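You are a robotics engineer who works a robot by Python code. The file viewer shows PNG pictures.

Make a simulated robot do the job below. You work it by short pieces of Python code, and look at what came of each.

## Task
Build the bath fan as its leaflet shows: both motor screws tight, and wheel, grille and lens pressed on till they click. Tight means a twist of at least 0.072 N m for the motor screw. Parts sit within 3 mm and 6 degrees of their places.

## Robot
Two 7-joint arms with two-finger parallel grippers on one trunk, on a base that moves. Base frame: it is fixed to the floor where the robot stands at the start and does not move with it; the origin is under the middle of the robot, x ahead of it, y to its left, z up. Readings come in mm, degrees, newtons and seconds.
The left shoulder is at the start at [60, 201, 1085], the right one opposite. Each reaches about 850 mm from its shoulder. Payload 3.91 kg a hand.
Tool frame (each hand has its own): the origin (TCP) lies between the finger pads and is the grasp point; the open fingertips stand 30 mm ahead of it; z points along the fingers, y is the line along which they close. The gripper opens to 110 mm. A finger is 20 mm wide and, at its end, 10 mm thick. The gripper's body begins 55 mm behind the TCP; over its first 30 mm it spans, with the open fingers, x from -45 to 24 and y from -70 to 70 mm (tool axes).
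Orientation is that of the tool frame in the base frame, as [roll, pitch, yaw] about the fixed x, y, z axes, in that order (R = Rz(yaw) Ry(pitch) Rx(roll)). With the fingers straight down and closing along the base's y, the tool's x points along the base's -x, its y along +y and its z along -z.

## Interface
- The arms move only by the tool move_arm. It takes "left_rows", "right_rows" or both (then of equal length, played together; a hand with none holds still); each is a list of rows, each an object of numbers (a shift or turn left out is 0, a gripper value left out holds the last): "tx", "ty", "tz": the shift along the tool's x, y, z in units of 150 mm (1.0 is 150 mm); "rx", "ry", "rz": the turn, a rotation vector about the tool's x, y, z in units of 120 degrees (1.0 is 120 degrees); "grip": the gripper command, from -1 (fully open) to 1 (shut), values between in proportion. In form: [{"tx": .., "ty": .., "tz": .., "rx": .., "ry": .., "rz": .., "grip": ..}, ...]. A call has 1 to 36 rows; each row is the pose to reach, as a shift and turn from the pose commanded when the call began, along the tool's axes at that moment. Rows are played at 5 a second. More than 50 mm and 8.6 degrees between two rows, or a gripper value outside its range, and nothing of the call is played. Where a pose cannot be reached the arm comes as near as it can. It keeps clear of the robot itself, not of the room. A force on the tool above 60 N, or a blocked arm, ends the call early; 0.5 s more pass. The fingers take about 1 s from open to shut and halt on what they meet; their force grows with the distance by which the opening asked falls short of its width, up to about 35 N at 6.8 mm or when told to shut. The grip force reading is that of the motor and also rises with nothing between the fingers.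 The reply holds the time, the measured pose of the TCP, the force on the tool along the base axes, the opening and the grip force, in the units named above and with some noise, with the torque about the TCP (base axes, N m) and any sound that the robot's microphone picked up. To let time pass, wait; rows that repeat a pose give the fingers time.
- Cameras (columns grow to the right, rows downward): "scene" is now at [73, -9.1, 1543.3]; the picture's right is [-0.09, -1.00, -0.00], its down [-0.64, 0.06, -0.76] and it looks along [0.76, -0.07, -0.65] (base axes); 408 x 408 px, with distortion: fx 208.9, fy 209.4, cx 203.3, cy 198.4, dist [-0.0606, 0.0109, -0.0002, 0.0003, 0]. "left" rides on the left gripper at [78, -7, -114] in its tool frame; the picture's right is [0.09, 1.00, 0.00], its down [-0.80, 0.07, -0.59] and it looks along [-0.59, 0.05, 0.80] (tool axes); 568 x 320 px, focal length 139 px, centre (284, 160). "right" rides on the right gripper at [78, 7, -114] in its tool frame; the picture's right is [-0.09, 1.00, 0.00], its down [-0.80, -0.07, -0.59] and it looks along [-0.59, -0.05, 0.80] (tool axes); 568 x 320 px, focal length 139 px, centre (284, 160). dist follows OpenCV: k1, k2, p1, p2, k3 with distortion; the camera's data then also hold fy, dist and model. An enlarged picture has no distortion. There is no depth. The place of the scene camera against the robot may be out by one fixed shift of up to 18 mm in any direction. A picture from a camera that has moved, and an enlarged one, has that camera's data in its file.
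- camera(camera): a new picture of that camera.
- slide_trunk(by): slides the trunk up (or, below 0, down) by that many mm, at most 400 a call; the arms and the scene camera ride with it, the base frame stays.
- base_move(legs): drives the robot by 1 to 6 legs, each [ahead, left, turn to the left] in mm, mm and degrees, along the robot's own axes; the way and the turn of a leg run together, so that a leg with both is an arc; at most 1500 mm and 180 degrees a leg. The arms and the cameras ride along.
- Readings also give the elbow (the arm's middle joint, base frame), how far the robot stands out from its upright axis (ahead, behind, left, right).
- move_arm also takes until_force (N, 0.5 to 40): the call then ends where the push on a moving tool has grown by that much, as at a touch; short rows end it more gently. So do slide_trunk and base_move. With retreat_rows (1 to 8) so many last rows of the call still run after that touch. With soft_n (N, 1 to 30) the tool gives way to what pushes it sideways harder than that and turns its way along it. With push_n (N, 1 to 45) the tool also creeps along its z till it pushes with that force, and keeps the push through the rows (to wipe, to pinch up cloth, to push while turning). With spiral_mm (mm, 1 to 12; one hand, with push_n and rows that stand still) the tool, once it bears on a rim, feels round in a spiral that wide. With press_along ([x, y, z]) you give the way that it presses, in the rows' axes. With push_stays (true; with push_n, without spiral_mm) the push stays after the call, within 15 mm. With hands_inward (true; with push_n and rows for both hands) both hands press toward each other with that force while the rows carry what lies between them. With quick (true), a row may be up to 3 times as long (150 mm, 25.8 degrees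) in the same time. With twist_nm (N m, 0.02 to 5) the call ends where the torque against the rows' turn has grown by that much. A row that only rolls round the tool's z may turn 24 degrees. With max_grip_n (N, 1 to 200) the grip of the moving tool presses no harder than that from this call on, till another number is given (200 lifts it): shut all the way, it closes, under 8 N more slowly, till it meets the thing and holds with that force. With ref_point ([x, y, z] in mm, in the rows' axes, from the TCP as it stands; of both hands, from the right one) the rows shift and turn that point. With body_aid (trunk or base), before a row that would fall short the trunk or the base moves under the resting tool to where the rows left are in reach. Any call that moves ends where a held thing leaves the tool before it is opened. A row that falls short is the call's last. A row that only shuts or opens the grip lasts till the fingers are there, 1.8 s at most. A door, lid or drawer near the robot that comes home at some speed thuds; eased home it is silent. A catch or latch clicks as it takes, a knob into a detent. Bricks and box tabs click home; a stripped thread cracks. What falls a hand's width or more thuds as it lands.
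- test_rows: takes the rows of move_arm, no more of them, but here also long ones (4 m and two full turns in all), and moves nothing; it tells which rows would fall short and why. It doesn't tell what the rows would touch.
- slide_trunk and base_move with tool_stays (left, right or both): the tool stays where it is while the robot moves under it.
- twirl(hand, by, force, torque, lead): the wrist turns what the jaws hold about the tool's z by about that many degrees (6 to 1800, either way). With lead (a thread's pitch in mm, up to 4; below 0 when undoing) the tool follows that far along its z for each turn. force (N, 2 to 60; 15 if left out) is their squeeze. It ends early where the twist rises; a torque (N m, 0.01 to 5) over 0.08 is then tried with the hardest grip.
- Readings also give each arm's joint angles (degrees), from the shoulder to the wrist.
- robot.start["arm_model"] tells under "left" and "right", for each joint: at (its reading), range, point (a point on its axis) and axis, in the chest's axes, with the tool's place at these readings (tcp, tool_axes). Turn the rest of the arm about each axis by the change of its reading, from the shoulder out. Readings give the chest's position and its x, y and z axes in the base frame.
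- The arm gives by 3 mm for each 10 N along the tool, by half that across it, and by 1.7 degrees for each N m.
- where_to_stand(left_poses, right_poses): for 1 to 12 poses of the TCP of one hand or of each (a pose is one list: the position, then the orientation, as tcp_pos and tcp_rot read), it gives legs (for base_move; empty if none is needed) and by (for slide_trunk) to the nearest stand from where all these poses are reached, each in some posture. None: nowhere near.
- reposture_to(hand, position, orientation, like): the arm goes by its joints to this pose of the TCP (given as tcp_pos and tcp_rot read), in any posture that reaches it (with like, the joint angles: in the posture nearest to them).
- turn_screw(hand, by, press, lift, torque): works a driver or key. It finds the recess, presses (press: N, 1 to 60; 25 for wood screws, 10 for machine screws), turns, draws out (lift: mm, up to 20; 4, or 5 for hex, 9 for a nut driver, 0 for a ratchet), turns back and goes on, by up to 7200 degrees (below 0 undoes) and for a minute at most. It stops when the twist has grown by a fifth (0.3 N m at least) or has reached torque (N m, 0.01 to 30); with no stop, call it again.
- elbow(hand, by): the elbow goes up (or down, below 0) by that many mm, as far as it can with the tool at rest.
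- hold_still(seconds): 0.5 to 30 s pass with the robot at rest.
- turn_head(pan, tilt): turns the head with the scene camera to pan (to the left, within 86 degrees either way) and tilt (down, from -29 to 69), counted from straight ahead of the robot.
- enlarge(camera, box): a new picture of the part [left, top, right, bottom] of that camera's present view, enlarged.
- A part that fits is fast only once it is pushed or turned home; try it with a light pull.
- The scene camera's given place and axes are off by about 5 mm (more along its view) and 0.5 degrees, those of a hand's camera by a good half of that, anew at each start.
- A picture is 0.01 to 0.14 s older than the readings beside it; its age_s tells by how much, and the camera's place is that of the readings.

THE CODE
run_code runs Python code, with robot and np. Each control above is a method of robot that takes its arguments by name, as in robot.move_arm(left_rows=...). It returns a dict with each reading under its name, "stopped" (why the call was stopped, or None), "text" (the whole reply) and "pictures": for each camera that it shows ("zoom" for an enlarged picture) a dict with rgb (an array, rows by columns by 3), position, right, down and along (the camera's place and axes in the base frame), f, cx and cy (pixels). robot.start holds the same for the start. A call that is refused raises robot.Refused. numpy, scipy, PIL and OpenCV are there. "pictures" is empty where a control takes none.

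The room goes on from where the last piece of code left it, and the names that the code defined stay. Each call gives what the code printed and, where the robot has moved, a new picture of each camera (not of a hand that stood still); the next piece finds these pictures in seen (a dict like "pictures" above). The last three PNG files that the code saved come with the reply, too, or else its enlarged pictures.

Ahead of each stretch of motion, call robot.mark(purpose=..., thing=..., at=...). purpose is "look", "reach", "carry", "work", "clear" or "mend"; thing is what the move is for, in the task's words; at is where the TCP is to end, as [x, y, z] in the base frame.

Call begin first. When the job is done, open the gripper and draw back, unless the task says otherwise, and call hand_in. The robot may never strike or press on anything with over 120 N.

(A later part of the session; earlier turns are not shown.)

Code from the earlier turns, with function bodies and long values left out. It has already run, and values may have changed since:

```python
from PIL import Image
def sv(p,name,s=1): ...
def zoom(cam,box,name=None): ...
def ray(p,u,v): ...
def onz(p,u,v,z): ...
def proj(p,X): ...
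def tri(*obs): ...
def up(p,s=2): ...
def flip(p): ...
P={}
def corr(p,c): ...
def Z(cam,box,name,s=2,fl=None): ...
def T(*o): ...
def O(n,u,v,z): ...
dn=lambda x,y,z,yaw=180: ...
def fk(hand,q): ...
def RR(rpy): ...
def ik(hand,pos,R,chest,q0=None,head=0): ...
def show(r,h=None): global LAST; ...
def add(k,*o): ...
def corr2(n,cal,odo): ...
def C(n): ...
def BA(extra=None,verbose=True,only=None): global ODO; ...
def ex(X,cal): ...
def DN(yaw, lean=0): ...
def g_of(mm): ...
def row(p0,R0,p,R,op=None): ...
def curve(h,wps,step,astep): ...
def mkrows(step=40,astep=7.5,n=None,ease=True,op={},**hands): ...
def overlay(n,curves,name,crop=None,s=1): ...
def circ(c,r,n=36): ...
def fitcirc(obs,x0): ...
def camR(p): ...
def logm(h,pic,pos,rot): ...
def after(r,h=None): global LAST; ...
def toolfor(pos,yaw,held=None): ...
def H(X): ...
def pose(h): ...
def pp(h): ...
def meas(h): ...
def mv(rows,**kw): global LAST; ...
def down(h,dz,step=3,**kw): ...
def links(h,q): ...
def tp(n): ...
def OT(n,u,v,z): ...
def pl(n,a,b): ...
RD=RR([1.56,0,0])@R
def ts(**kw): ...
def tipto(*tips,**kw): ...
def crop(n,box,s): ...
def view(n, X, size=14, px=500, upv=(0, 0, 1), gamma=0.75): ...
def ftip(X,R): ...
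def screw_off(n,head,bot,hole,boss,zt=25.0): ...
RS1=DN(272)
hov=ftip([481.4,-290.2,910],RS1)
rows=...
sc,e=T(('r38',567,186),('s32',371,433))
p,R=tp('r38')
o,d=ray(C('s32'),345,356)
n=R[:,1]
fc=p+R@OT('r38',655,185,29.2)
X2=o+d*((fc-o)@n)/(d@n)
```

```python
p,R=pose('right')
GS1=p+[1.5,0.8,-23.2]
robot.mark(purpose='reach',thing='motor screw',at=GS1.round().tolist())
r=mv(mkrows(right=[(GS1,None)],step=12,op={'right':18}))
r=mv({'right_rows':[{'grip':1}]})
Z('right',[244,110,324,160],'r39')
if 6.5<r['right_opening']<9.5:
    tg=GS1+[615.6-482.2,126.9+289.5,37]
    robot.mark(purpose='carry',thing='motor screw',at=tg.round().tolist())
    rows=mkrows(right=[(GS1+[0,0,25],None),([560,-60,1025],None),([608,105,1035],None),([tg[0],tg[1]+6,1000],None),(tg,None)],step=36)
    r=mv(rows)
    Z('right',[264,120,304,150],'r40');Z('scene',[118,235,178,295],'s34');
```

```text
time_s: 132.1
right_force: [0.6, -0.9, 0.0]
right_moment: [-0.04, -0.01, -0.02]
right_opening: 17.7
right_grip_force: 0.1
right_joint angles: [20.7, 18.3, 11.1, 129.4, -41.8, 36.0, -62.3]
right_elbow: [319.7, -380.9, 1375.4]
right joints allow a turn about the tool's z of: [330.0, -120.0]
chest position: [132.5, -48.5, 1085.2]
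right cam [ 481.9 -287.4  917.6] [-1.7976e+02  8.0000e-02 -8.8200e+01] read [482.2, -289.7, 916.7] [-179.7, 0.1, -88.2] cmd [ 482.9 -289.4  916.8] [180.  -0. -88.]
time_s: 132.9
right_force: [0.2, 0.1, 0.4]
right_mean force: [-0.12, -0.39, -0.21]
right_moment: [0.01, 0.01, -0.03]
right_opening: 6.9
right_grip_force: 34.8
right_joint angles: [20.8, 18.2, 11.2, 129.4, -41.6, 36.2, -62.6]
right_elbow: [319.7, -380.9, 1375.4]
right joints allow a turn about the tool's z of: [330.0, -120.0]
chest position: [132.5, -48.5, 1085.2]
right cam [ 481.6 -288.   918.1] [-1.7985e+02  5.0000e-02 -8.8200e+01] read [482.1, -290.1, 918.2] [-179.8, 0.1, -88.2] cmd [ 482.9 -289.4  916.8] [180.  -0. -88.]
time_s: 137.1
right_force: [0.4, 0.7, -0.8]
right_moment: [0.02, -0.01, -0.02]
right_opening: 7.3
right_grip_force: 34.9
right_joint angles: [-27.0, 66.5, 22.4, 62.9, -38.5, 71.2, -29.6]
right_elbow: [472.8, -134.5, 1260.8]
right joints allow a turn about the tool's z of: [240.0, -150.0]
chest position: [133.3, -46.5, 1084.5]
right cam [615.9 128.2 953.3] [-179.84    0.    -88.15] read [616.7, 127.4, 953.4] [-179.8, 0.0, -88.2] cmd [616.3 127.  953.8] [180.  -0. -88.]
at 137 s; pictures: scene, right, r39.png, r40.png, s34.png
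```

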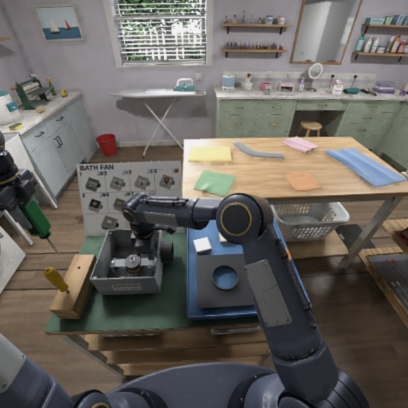

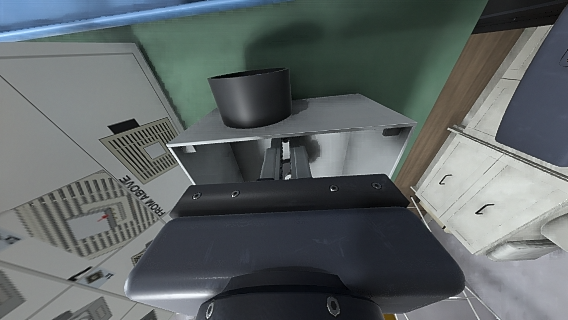

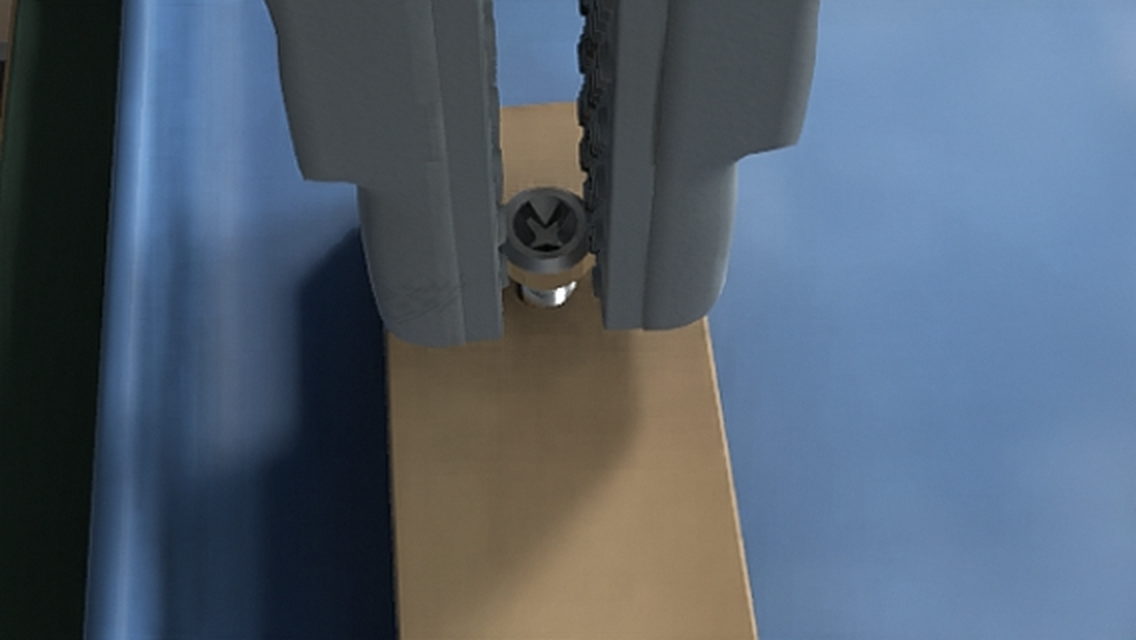

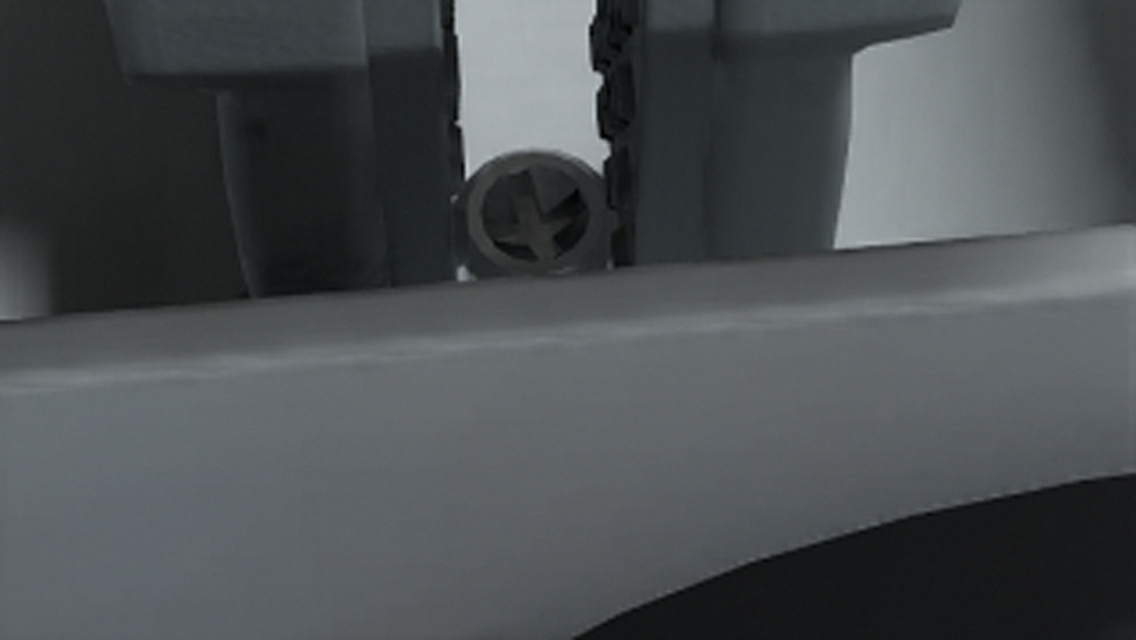

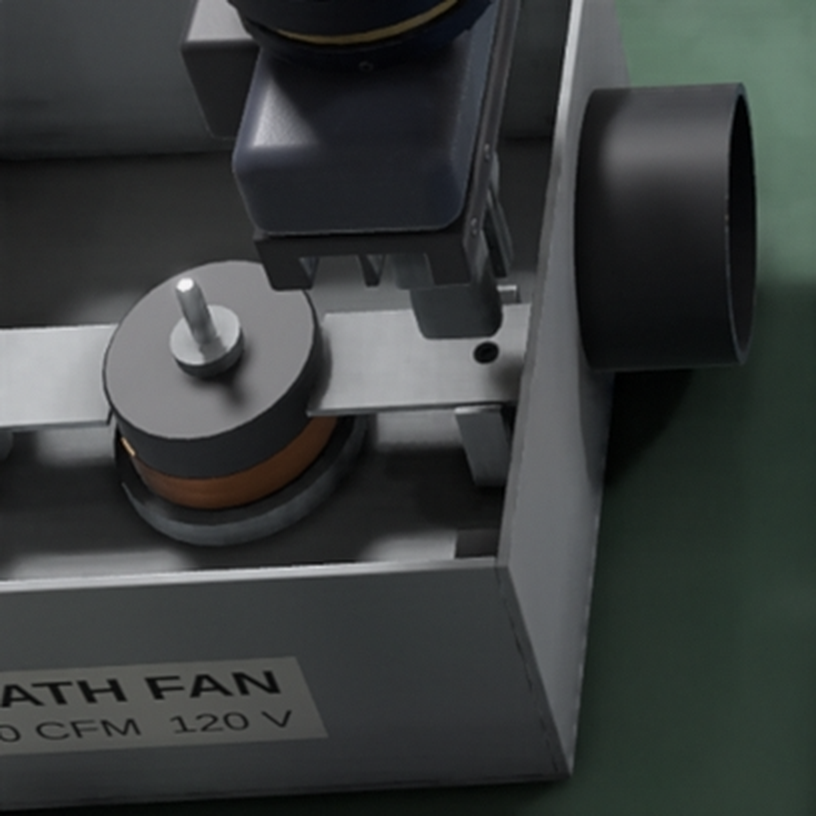

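```python
print(OT('r39',546,222,25.8),OT('r40',536,216,25.8),OT('r34',528,119,25))
Z('right',[154,70,434,200],'r41');Z('right',[274,128,298,146],'r42');Z('left',[244,110,364,185],'l16');
```

```text
[ 0.66 -0.29 25.8 ] [ 4.13 -0.22 25.8 ] [-1.23 -0.21 25.  ]
at 137 s; pictures: r41.png, r42.png, l16.png
```

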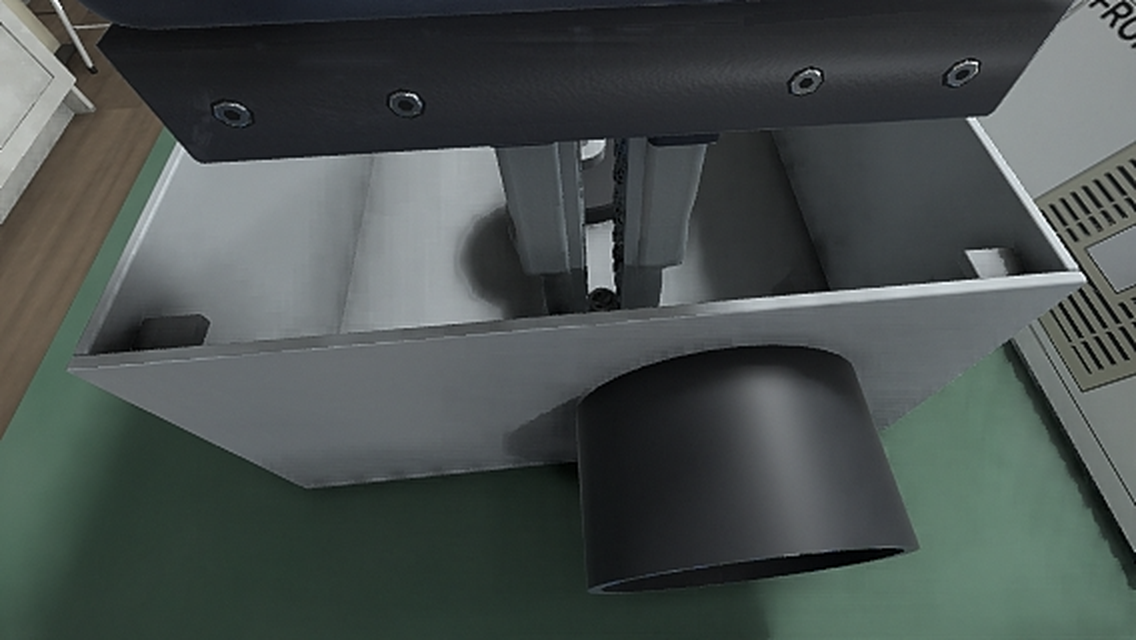

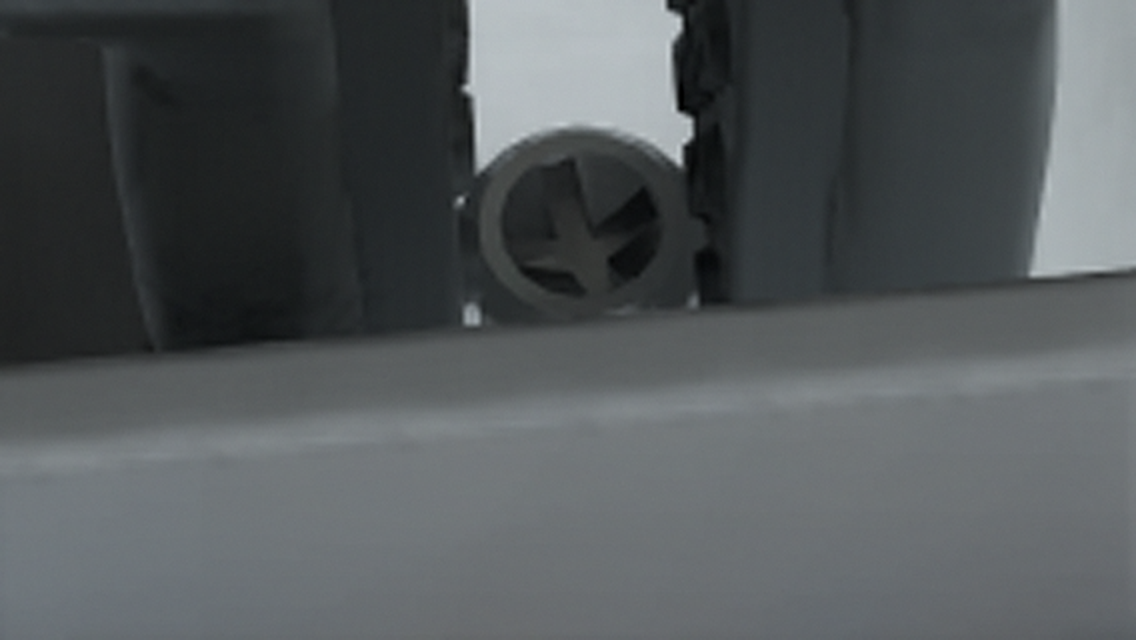

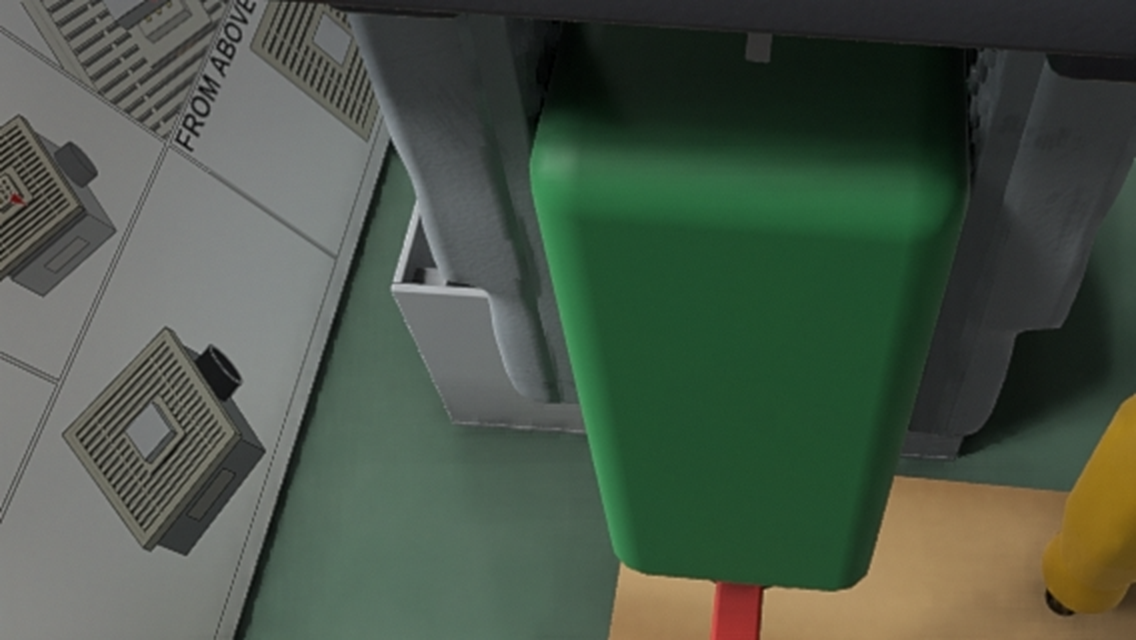

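```python
def wall(n,a,b):
    for z in np.arange(960,972,.1):
        A=onz(C(n),*a,z);B=onz(C(n),*b,z)
        if np.linalg.norm(A-B)<198.7: break
    u=(B-A)/np.linalg.norm(B-A);v=np.array([-u[1],u[0],0])
    return z,(A+B)/2+27.3*v+[0,0,897.3-965.8],np.degrees(np.arctan2(u[1],u[0]))
z,hole,yw=wall('r41',(66,370),(1087,279));p,R=tp('r41')
bot=p+R@[2.8,-0.22,41.6]
print(z,hole,yw,bot,hole-bot, O('s34',486,352,897.3))
pc,Rc=pose('right')
botc=pc+Rc@[2.8,-0.22,41.6]+np.r_[(hole-bot)[:2],(hole-bot)[2]+4]
RS3=DN(272,-6.5);tg=botc-RS3@[2.8,-0.22,41.6];print(tg)
robot.mark(purpose='carry',thing='motor screw',at=tg.round().tolist())
r=mv(mkrows(right=[(tg,RS3)],step=4,astep=2.5),until_force=3)
Z('right',[264,120,304,150],'r43');Z('scene',[118,235,178,295],'s35');
```

```text
965.2000000000012 [614.65067508 126.26799368 896.7       ] 2.702859736312862 [616.31237876 125.39548897 911.73391207] [ -1.66170368   0.87250471 -15.03391207] [615.5 126.9 897.3]
[614.47457389 132.56090182 942.18170813]
time_s: 139.3
right_force: [0.8, -0.4, -0.1]
right_moment: [0.0, 0.0, -0.01]
right_opening: 7.3
right_grip_force: 35.2
right_joint angles: [-30.7, 70.6, 19.9, 57.5, -39.7, 77.2, -29.0]
right_elbow: [471.4, -108.1, 1244.8]
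right joints allow a turn about the tool's z of: [240.0, -150.0]
chest position: [133.3, -46.5, 1084.5]
right cam [613.6 132.8 941.4] [-179.82   -6.63  -88.09] read [615.6, 132.9, 943.1] [-179.8, -6.5, -88.2] cmd [614.5 132.6 942.2] [180.   -6.5 -88. ]
at 139 s; pictures: scene, right, r43.png, s35.png
```

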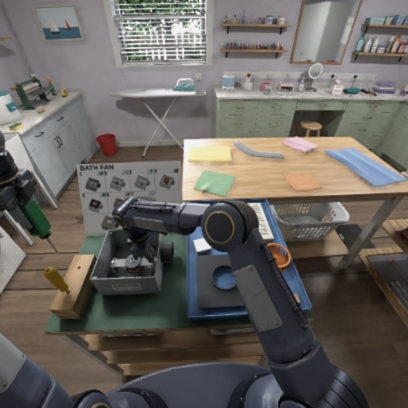

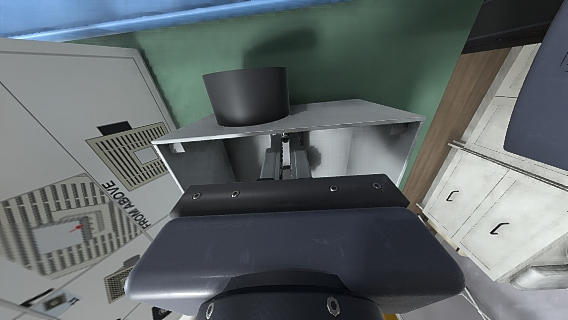

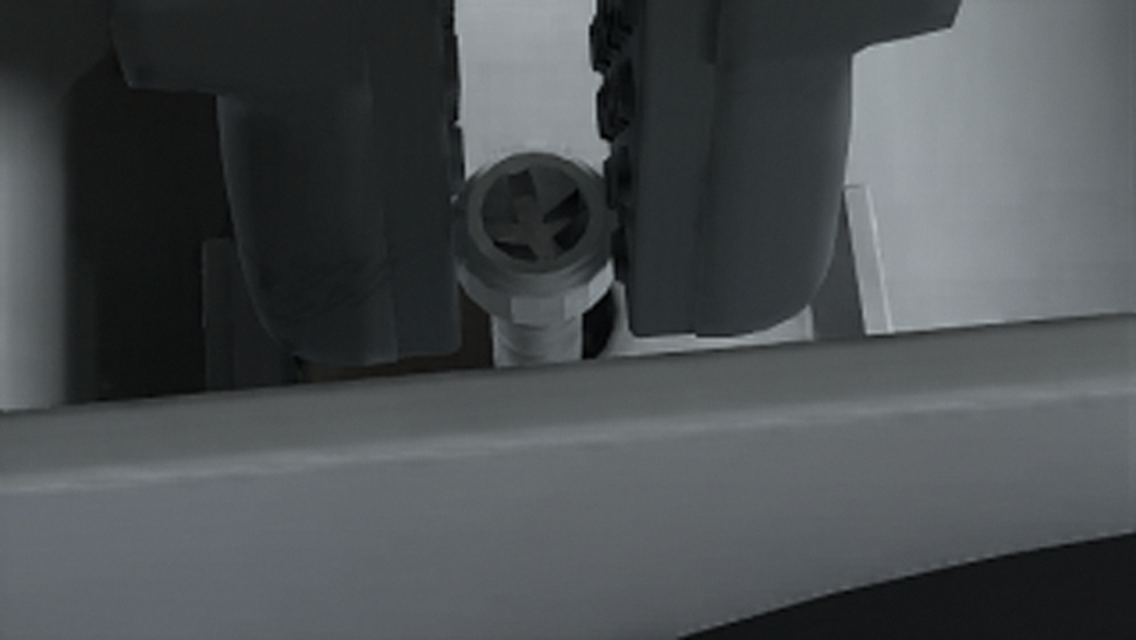

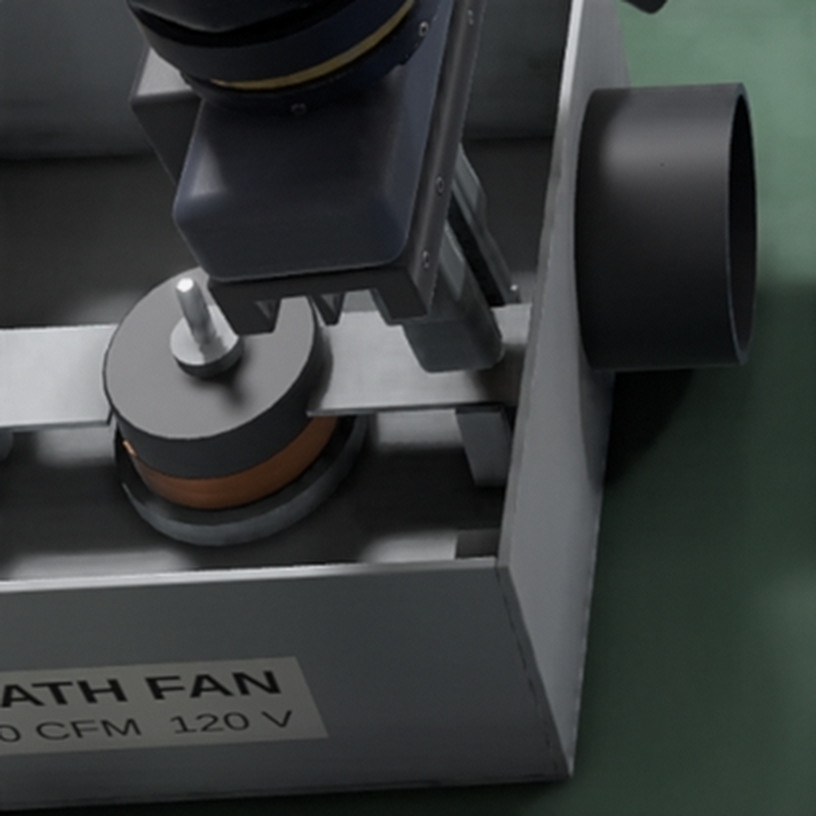

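```python
Z('right',[144,70,434,200],'r44')
p,R=tp('r43');bot=p+R@[2.8,-0.22,41.6];print(bot,proj(C('r43'),bot),proj(C('r43'),np.r_[bot[:2],897.3]))
print('hole',O('r43',559,317,897.3),'guides',O('r43',853,186,903.5),O('r43',210,240,903.5))
print('left case',O('r35',551,312,897.3),O('r35',858,152,903.5),O('r35',907,312,903.5),O('r35',207,264,903.5),O('r35',237,435,903.5),O('r35',545,316,896.7))
im=P['r43']['rgb'][120:420,380:720];im=(255*np.clip(im/110.,0,1)**0.7).astype(np.uint8);Image.fromarray(im).resize((1020,900),Image.BICUBIC).save('a.png')
```

```text
[614.24662821 125.26457076 900.38325963] [537.85541103 326.9415663 ] [537.68193979 344.95334037]
hole [615.6 126.9 897.3] guides [632.5 131.7 903.5] [596.  130.1 903.5]
left case [610.5 270.9 897.3] [628.7 274.2 903.5] [628.7 263.  903.5] [591.9 273.  903.5] [592.5 261.7 903.5] [610.2 271.1 896.7]
at 139 s; pictures: r44.png, a.png
```

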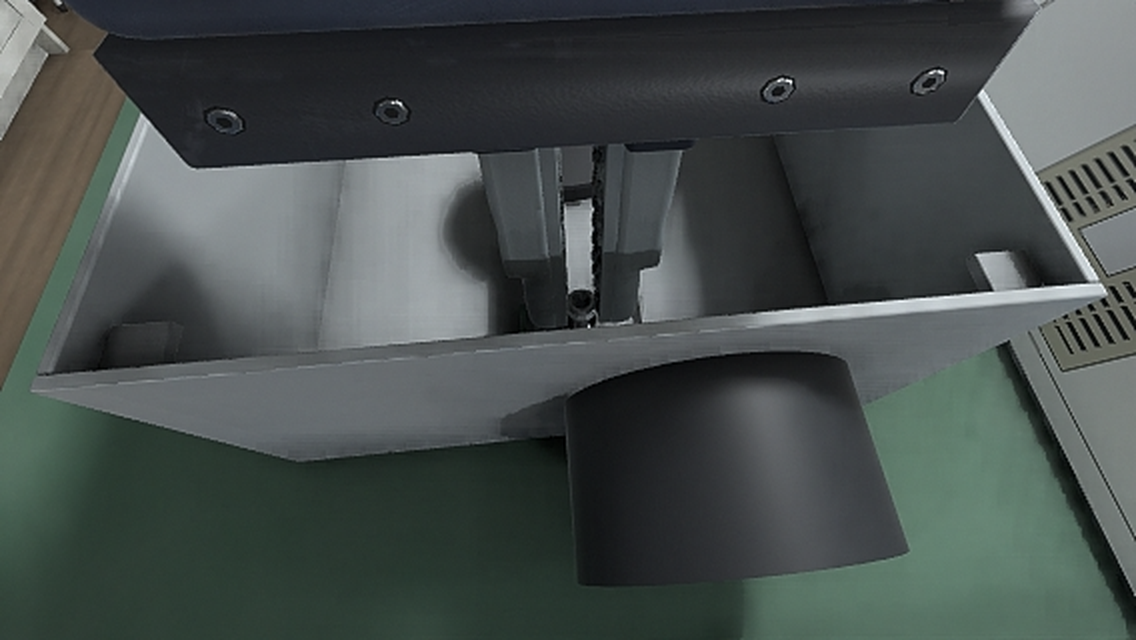

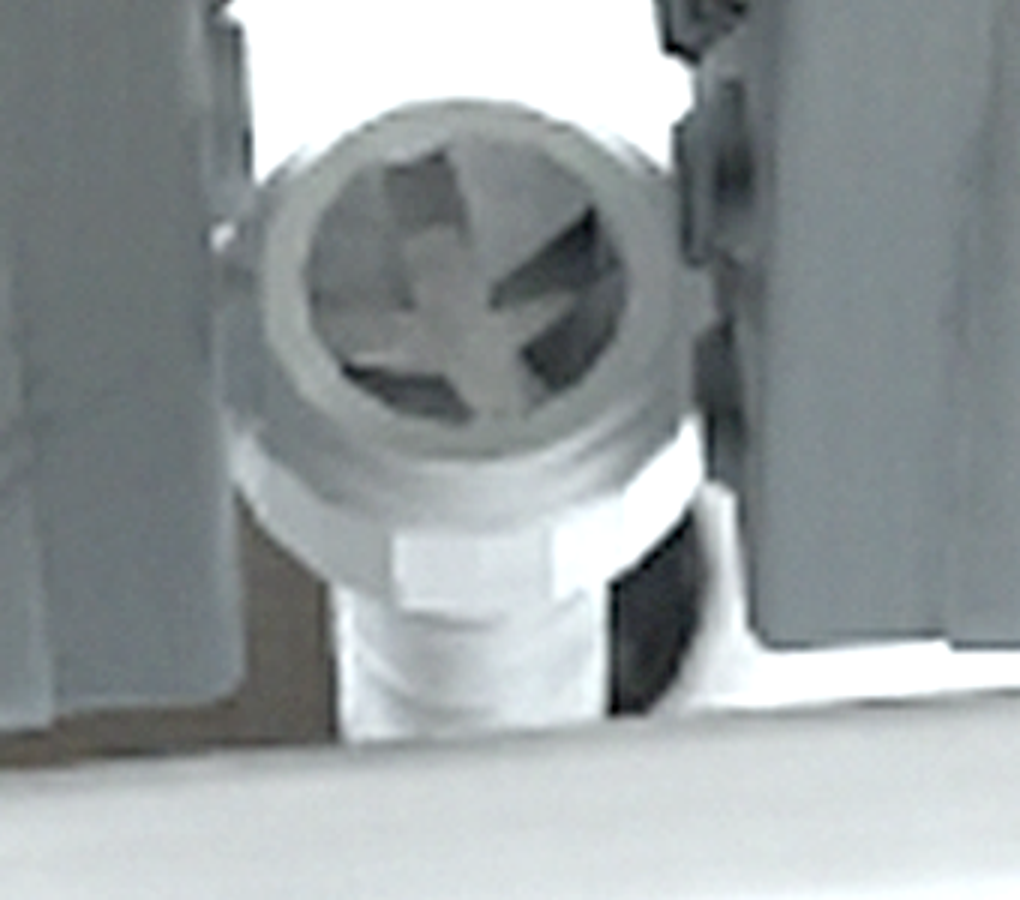

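```python
p,R=pose('right')
r=mv(mkrows(right=[(p+[0.8,1.5,-1.5],None),(p+[0.8,1.5,-9.5],None)],step=1.0,ease=False),until_force=3)
Z('right',[264,120,304,150],'r45');Z('scene',[118,235,178,295],'s36');
```

```text
time_s: 142.2
right_force: [-0.8, -1.4, 0.3]
right_moment: [0.01, -0.01, -0.05]
right_opening: 7.3
right_grip_force: 35.1
right_joint angles: [-30.7, 71.7, 19.6, 57.0, -39.8, 76.5, -29.0]
right_elbow: [473.8, -104.3, 1241.5]
right joints allow a turn about the tool's z of: [240.0, -150.0]
chest position: [133.3, -46.6, 1084.5]
stopped in row 11 (right hand): the force on the tool changed by as much as was asked; the commanded pose now lies on the row's line, as far along as the tool got
right cam [614.6 134.7 933.2] [-179.99   -6.65  -88.09] read [616.0, 134.3, 934.0] [-179.9, -6.6, -88.2] cmd [615.3 134.1 933.6] [180.   -6.5 -88. ]
at 142 s; pictures: scene, right, r45.png, s36.png
```

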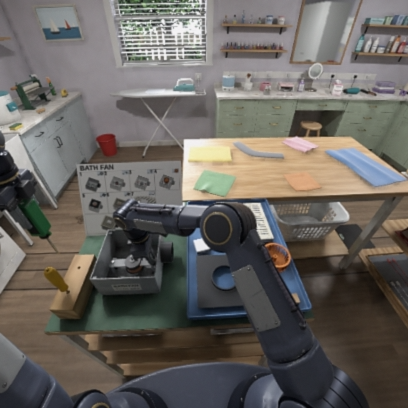

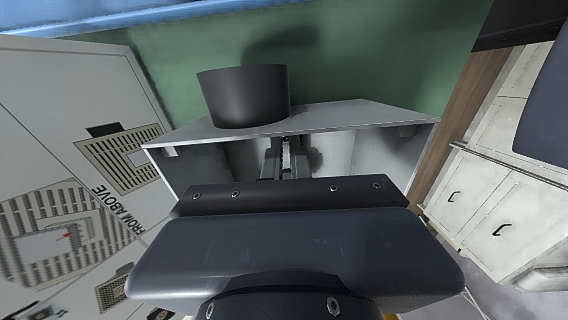

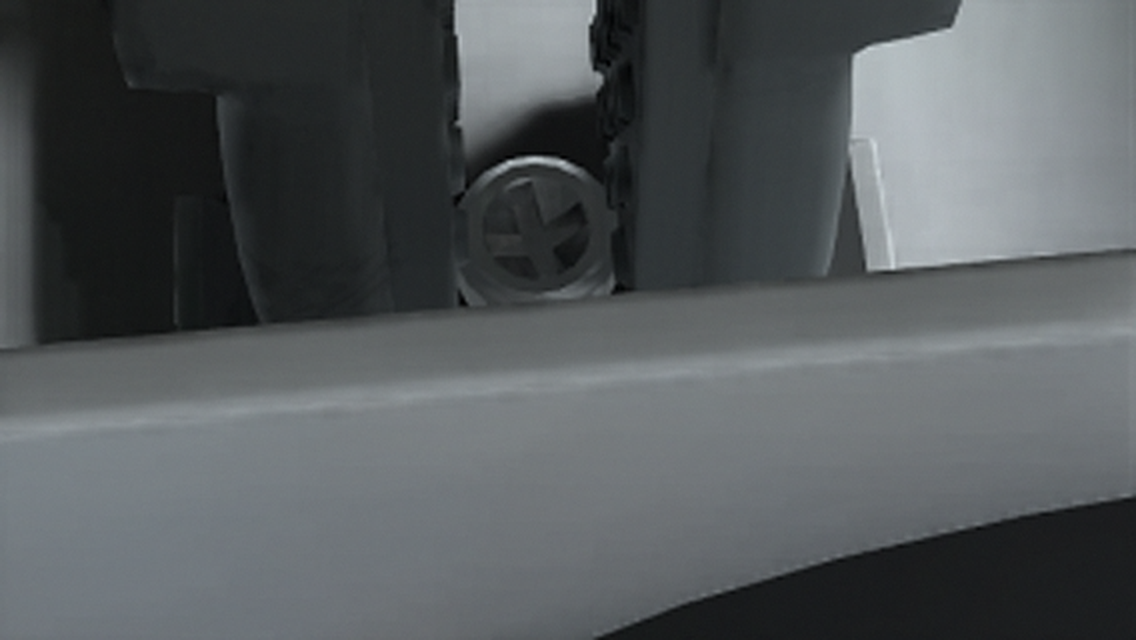

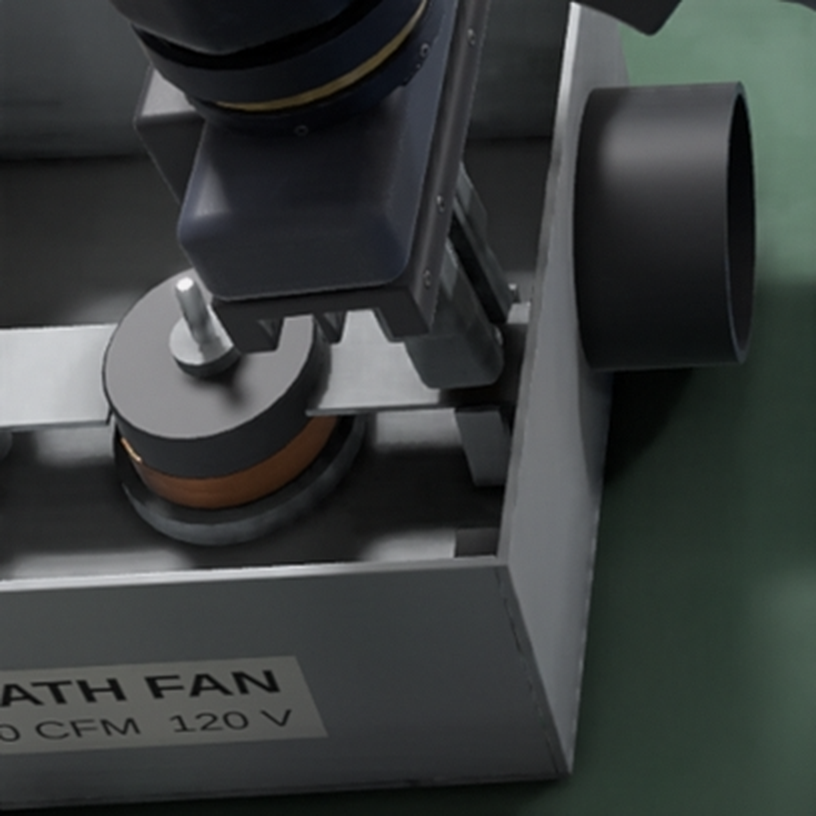

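```python
p,R=pose('right')
r=mv(mkrows(right=[(p+[-0.6,1.4,0],None),(p+[-0.6,1.4,-2.2],None)],step=0.8,ease=False),until_force=3.5)
Z('right',[264,120,304,150],'r46');
```

```text
time_s: 143.8
right_force: [-0.8, -3.7, 0.9]
right_moment: [-0.07, 0.04, -0.02]
right_opening: 7.3
right_grip_force: 34.9
right_joint angles: [-30.8, 71.8, 19.5, 56.8, -39.8, 76.7, -29.0]
right_elbow: [470.7, -105.1, 1241.0]
right joints allow a turn about the tool's z of: [240.0, -150.0]
chest position: [133.3, -46.8, 1084.5]
stopped in row 5 (right hand): the force on the tool changed by as much as was asked; the commanded pose now lies on the row's line, as far along as the tool got
right cam [615.2 135.2 932.8] [-179.95   -6.75  -88.22] read [616.0, 134.4, 933.9] [-179.9, -6.7, -88.2] cmd [614.7 135.5 933.3] [180.   -6.5 -88. ]
at 144 s; pictures: scene, r46.png
```

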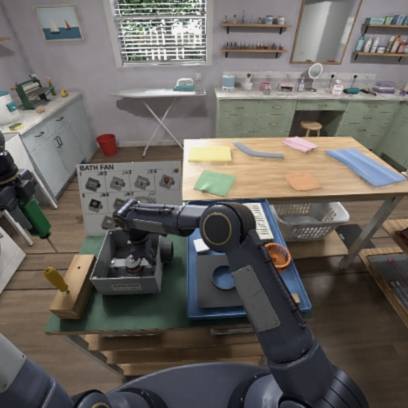

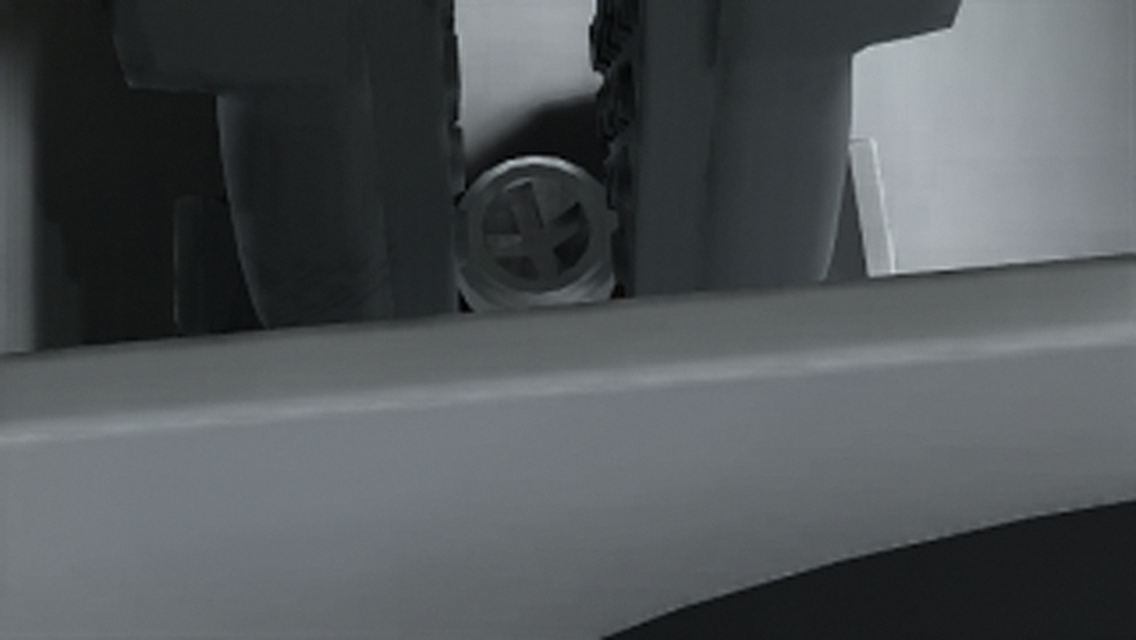

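```python
robot.mark(purpose='clear',thing='motor screw',at=[615,135,933])
r=mv({'right_rows':[{'grip':g_of(12.5)}]})
Z('right',[264,120,304,150],'r47');
```

```text
time_s: 144.8
right_force: [0.1, -0.4, 0.8]
right_mean force: [-0.51, -0.98, 0.12]
right_moment: [0.01, 0.0, -0.01]
right_opening: 12.2
right_grip_force: 0.0
right_joint angles: [-31.0, 72.0, 19.6, 56.4, -39.7, 77.0, -29.1]
right_elbow: [471.3, -101.3, 1239.7]
right joints allow a turn about the tool's z of: [240.0, -150.0]
chest position: [133.4, -46.4, 1084.5]
right cam [615.2 137.6 932.6] [-179.88   -6.8   -88.28] read [614.8, 136.7, 932.4] [-180.0, -6.8, -88.2] cmd [614.7 135.5 933.3] [180.   -6.5 -88. ]
at 145 s; pictures: scene, right, r47.png
```

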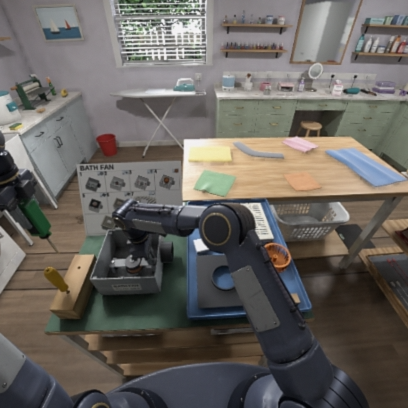

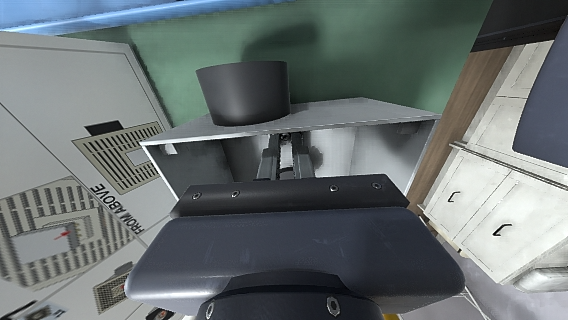

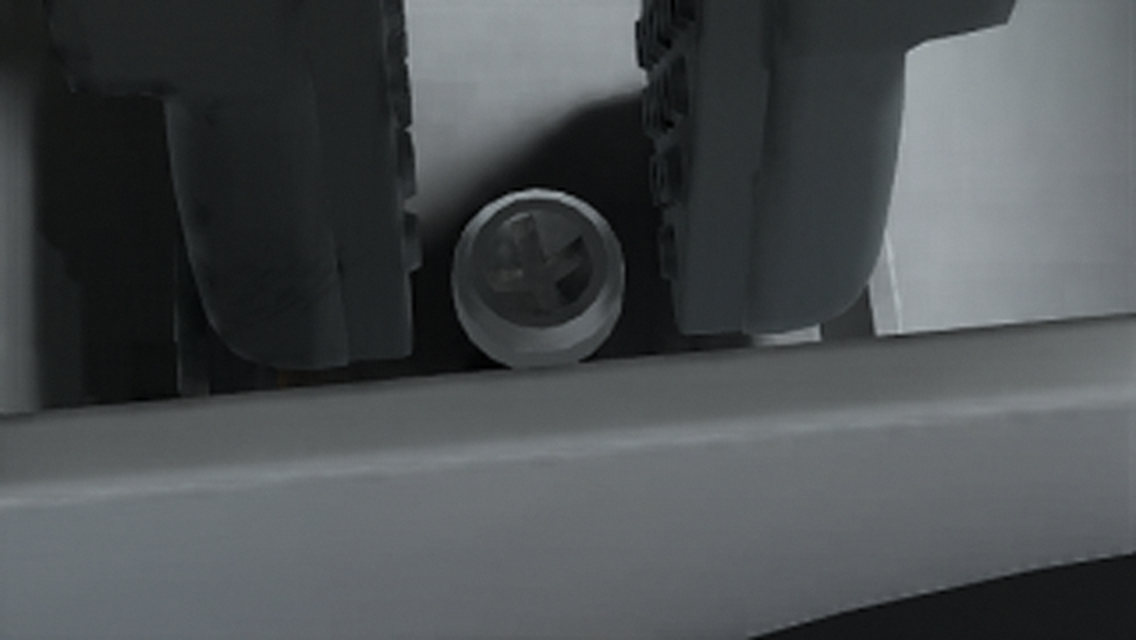

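```python
t29,e=T(('r29',499,311),('s27',371,372));TOFF=np.array([481.3,-291.8,1087.8])-t29;print(t29,e,TOFF)
p,R=pose('right')
robot.mark(purpose='clear',thing='motor screw',at=[475,-5,1060])
rows=mkrows(right=[(p+[0,3,30],None),([608,138,1010],None),([560,90,1050],DN(235,-3)),([475,-5,1060],DN(162))],astep=8)
print(robot.test_rows(**rows)['text'])
r=mv(rows)
robot.mark(purpose='reach',thing='motor screw',at=(np.array([608.5,271,916])+TOFF).round().tolist())
r=tipto([602,290,993],[608.5,270,960],[608.5,271,916],step=32)
Z('right',[345,80,485,170],'r48');Z('scene',[98,225,168,295],'s37');Z('left',[244,85,324,135],'l17');
```

```text
[ 480.8 -291.1  900.5] [0.3, 0.3] [  0.5  -0.7 187.3]
every row is in reach
time_s: 148.7
right_force: [0.2, 0.2, -0.1]
right_moment: [-0.01, -0.01, 0.0]
right_opening: 12.2
right_grip_force: 0.1
right_joint angles: [-40.7, 27.0, 2.9, 104.2, -17.7, 64.1, 75.9]
right_elbow: [323.2, -246.5, 1402.2]
right joints allow a turn about the tool's z of: [130.0, -290.0]
chest position: [132.8, -47.0, 1084.5]
right cam [ 473.8   -3.6 1059.6] [-1.7992e+02  8.0000e-02  1.6208e+02] read [475.2, -4.8, 1059.6] [-179.9, 0.1, 162.1] cmd [ 475.   -5. 1060.] [180.   0. 162.]
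time_s: 150.9
left_force: [-0.2, -0.3, -2.5]
left_moment: [-0.01, 0.01, 0.0]
left_opening: 41.9
left_grip_force: 35.0
left_joint angles: [-3.6, 24.1, -2.9, 79.2, -21.1, 77.4, -87.3]
left_elbow: [302.2, 264.6, 1377.2]
left joints allow a turn about the tool's z of: [90.0, -300.0]
chest position: [131.9, -46.1, 1084.0]
left cam [ 610.2  269.9 1105.1] [179.7   -1.63  91.87] read [610.7, 271.8, 1104.6] [179.9, -1.7, 91.9] cmd [ 609.   270.3 1103.3] [179.95  -1.56  92.  ]
at 151 s; pictures: scene, right, left, r48.png, s37.png, l17.png
```

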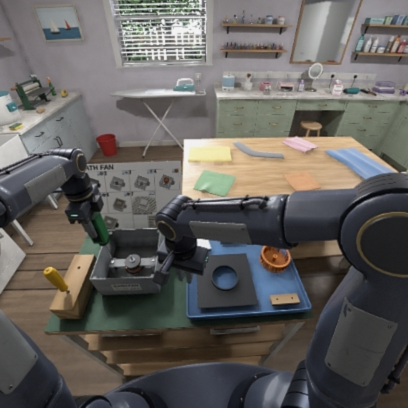

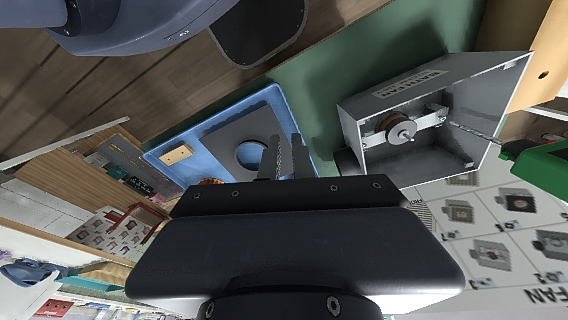

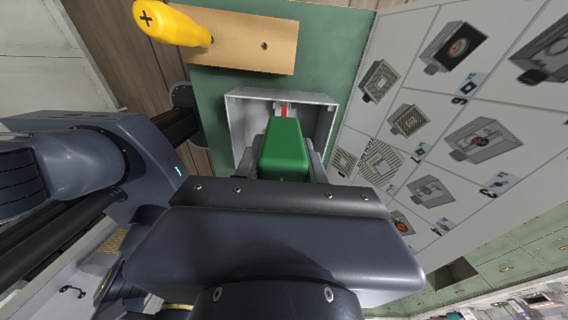

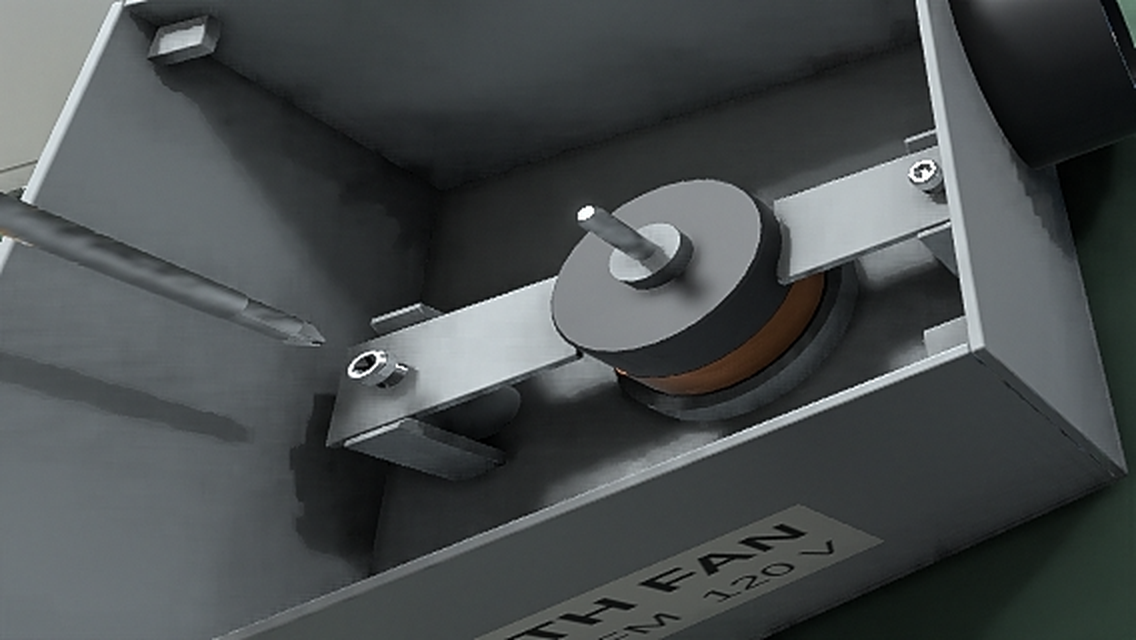

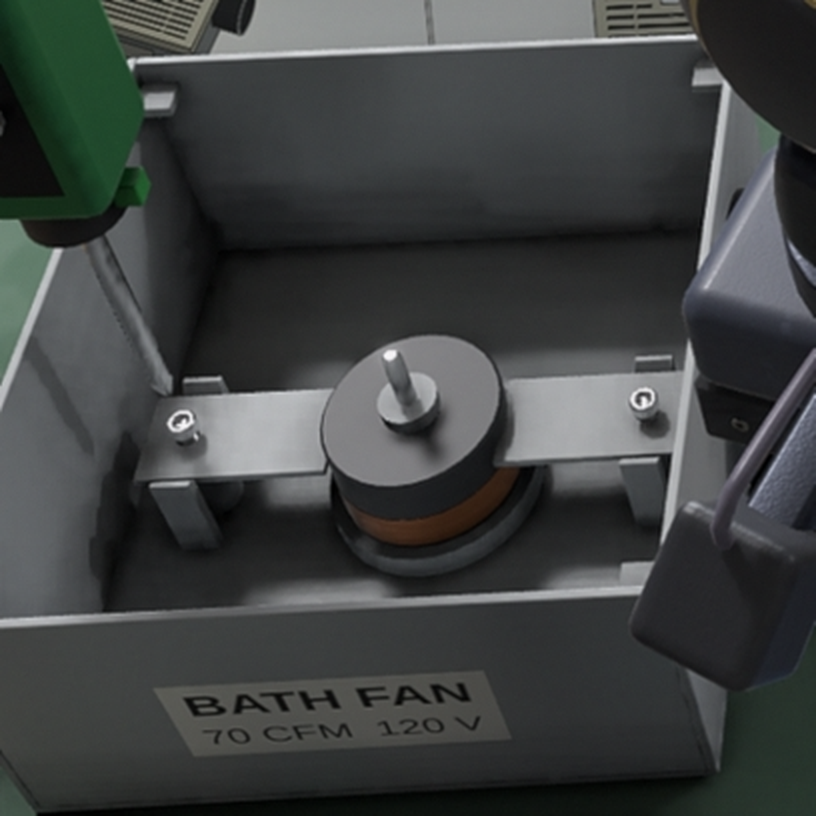

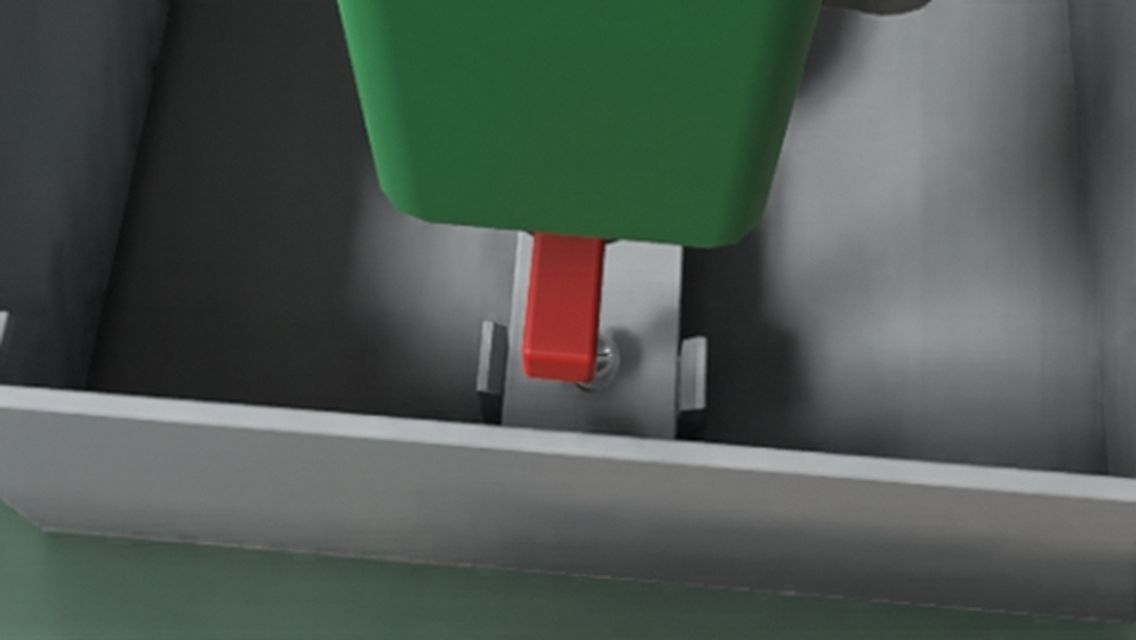

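```python
Z('right',[420,105,475,136],'r49');Z('scene',[98,245,134,281],'s38')
tip,e=T(('r48',324,342),('s37',170,394));sc,e2=T(('r48',366,365),('s37',180,422));print(tip,e,sc,e2,sc-tip)
print('3 cams',T(('r48',366,365),('s37',180,422),('l17',594,360)))
a=OT('l14',568,390,198)-DN(92).T@[0.4,5.1,-10.5];print('tip in tool',a)
TIPT=a
print(RD@(OT('l17',594,360,199)-a))
print('screw R',T(('r48',922,172),('s37',644,399)))
```

```text
[608.6 269.8 920.6] [0.3, 0.3] [606.5 269.5 908.5] [0.2, 0.2] [ -2.1  -0.3 -12.1]
3 cams (array([607.6, 270.6, 907. ]), [0.3, 0.4, 0.1])
tip in tool [ -4.52293342  -0.25774376 187.5       ]
[ -3.3824873   -0.31218951 -11.51276602]
screw R (array([612.9, 126. , 908.6]), [0.6, 0.6])
at 151 s; pictures: r49.png, s38.png
```

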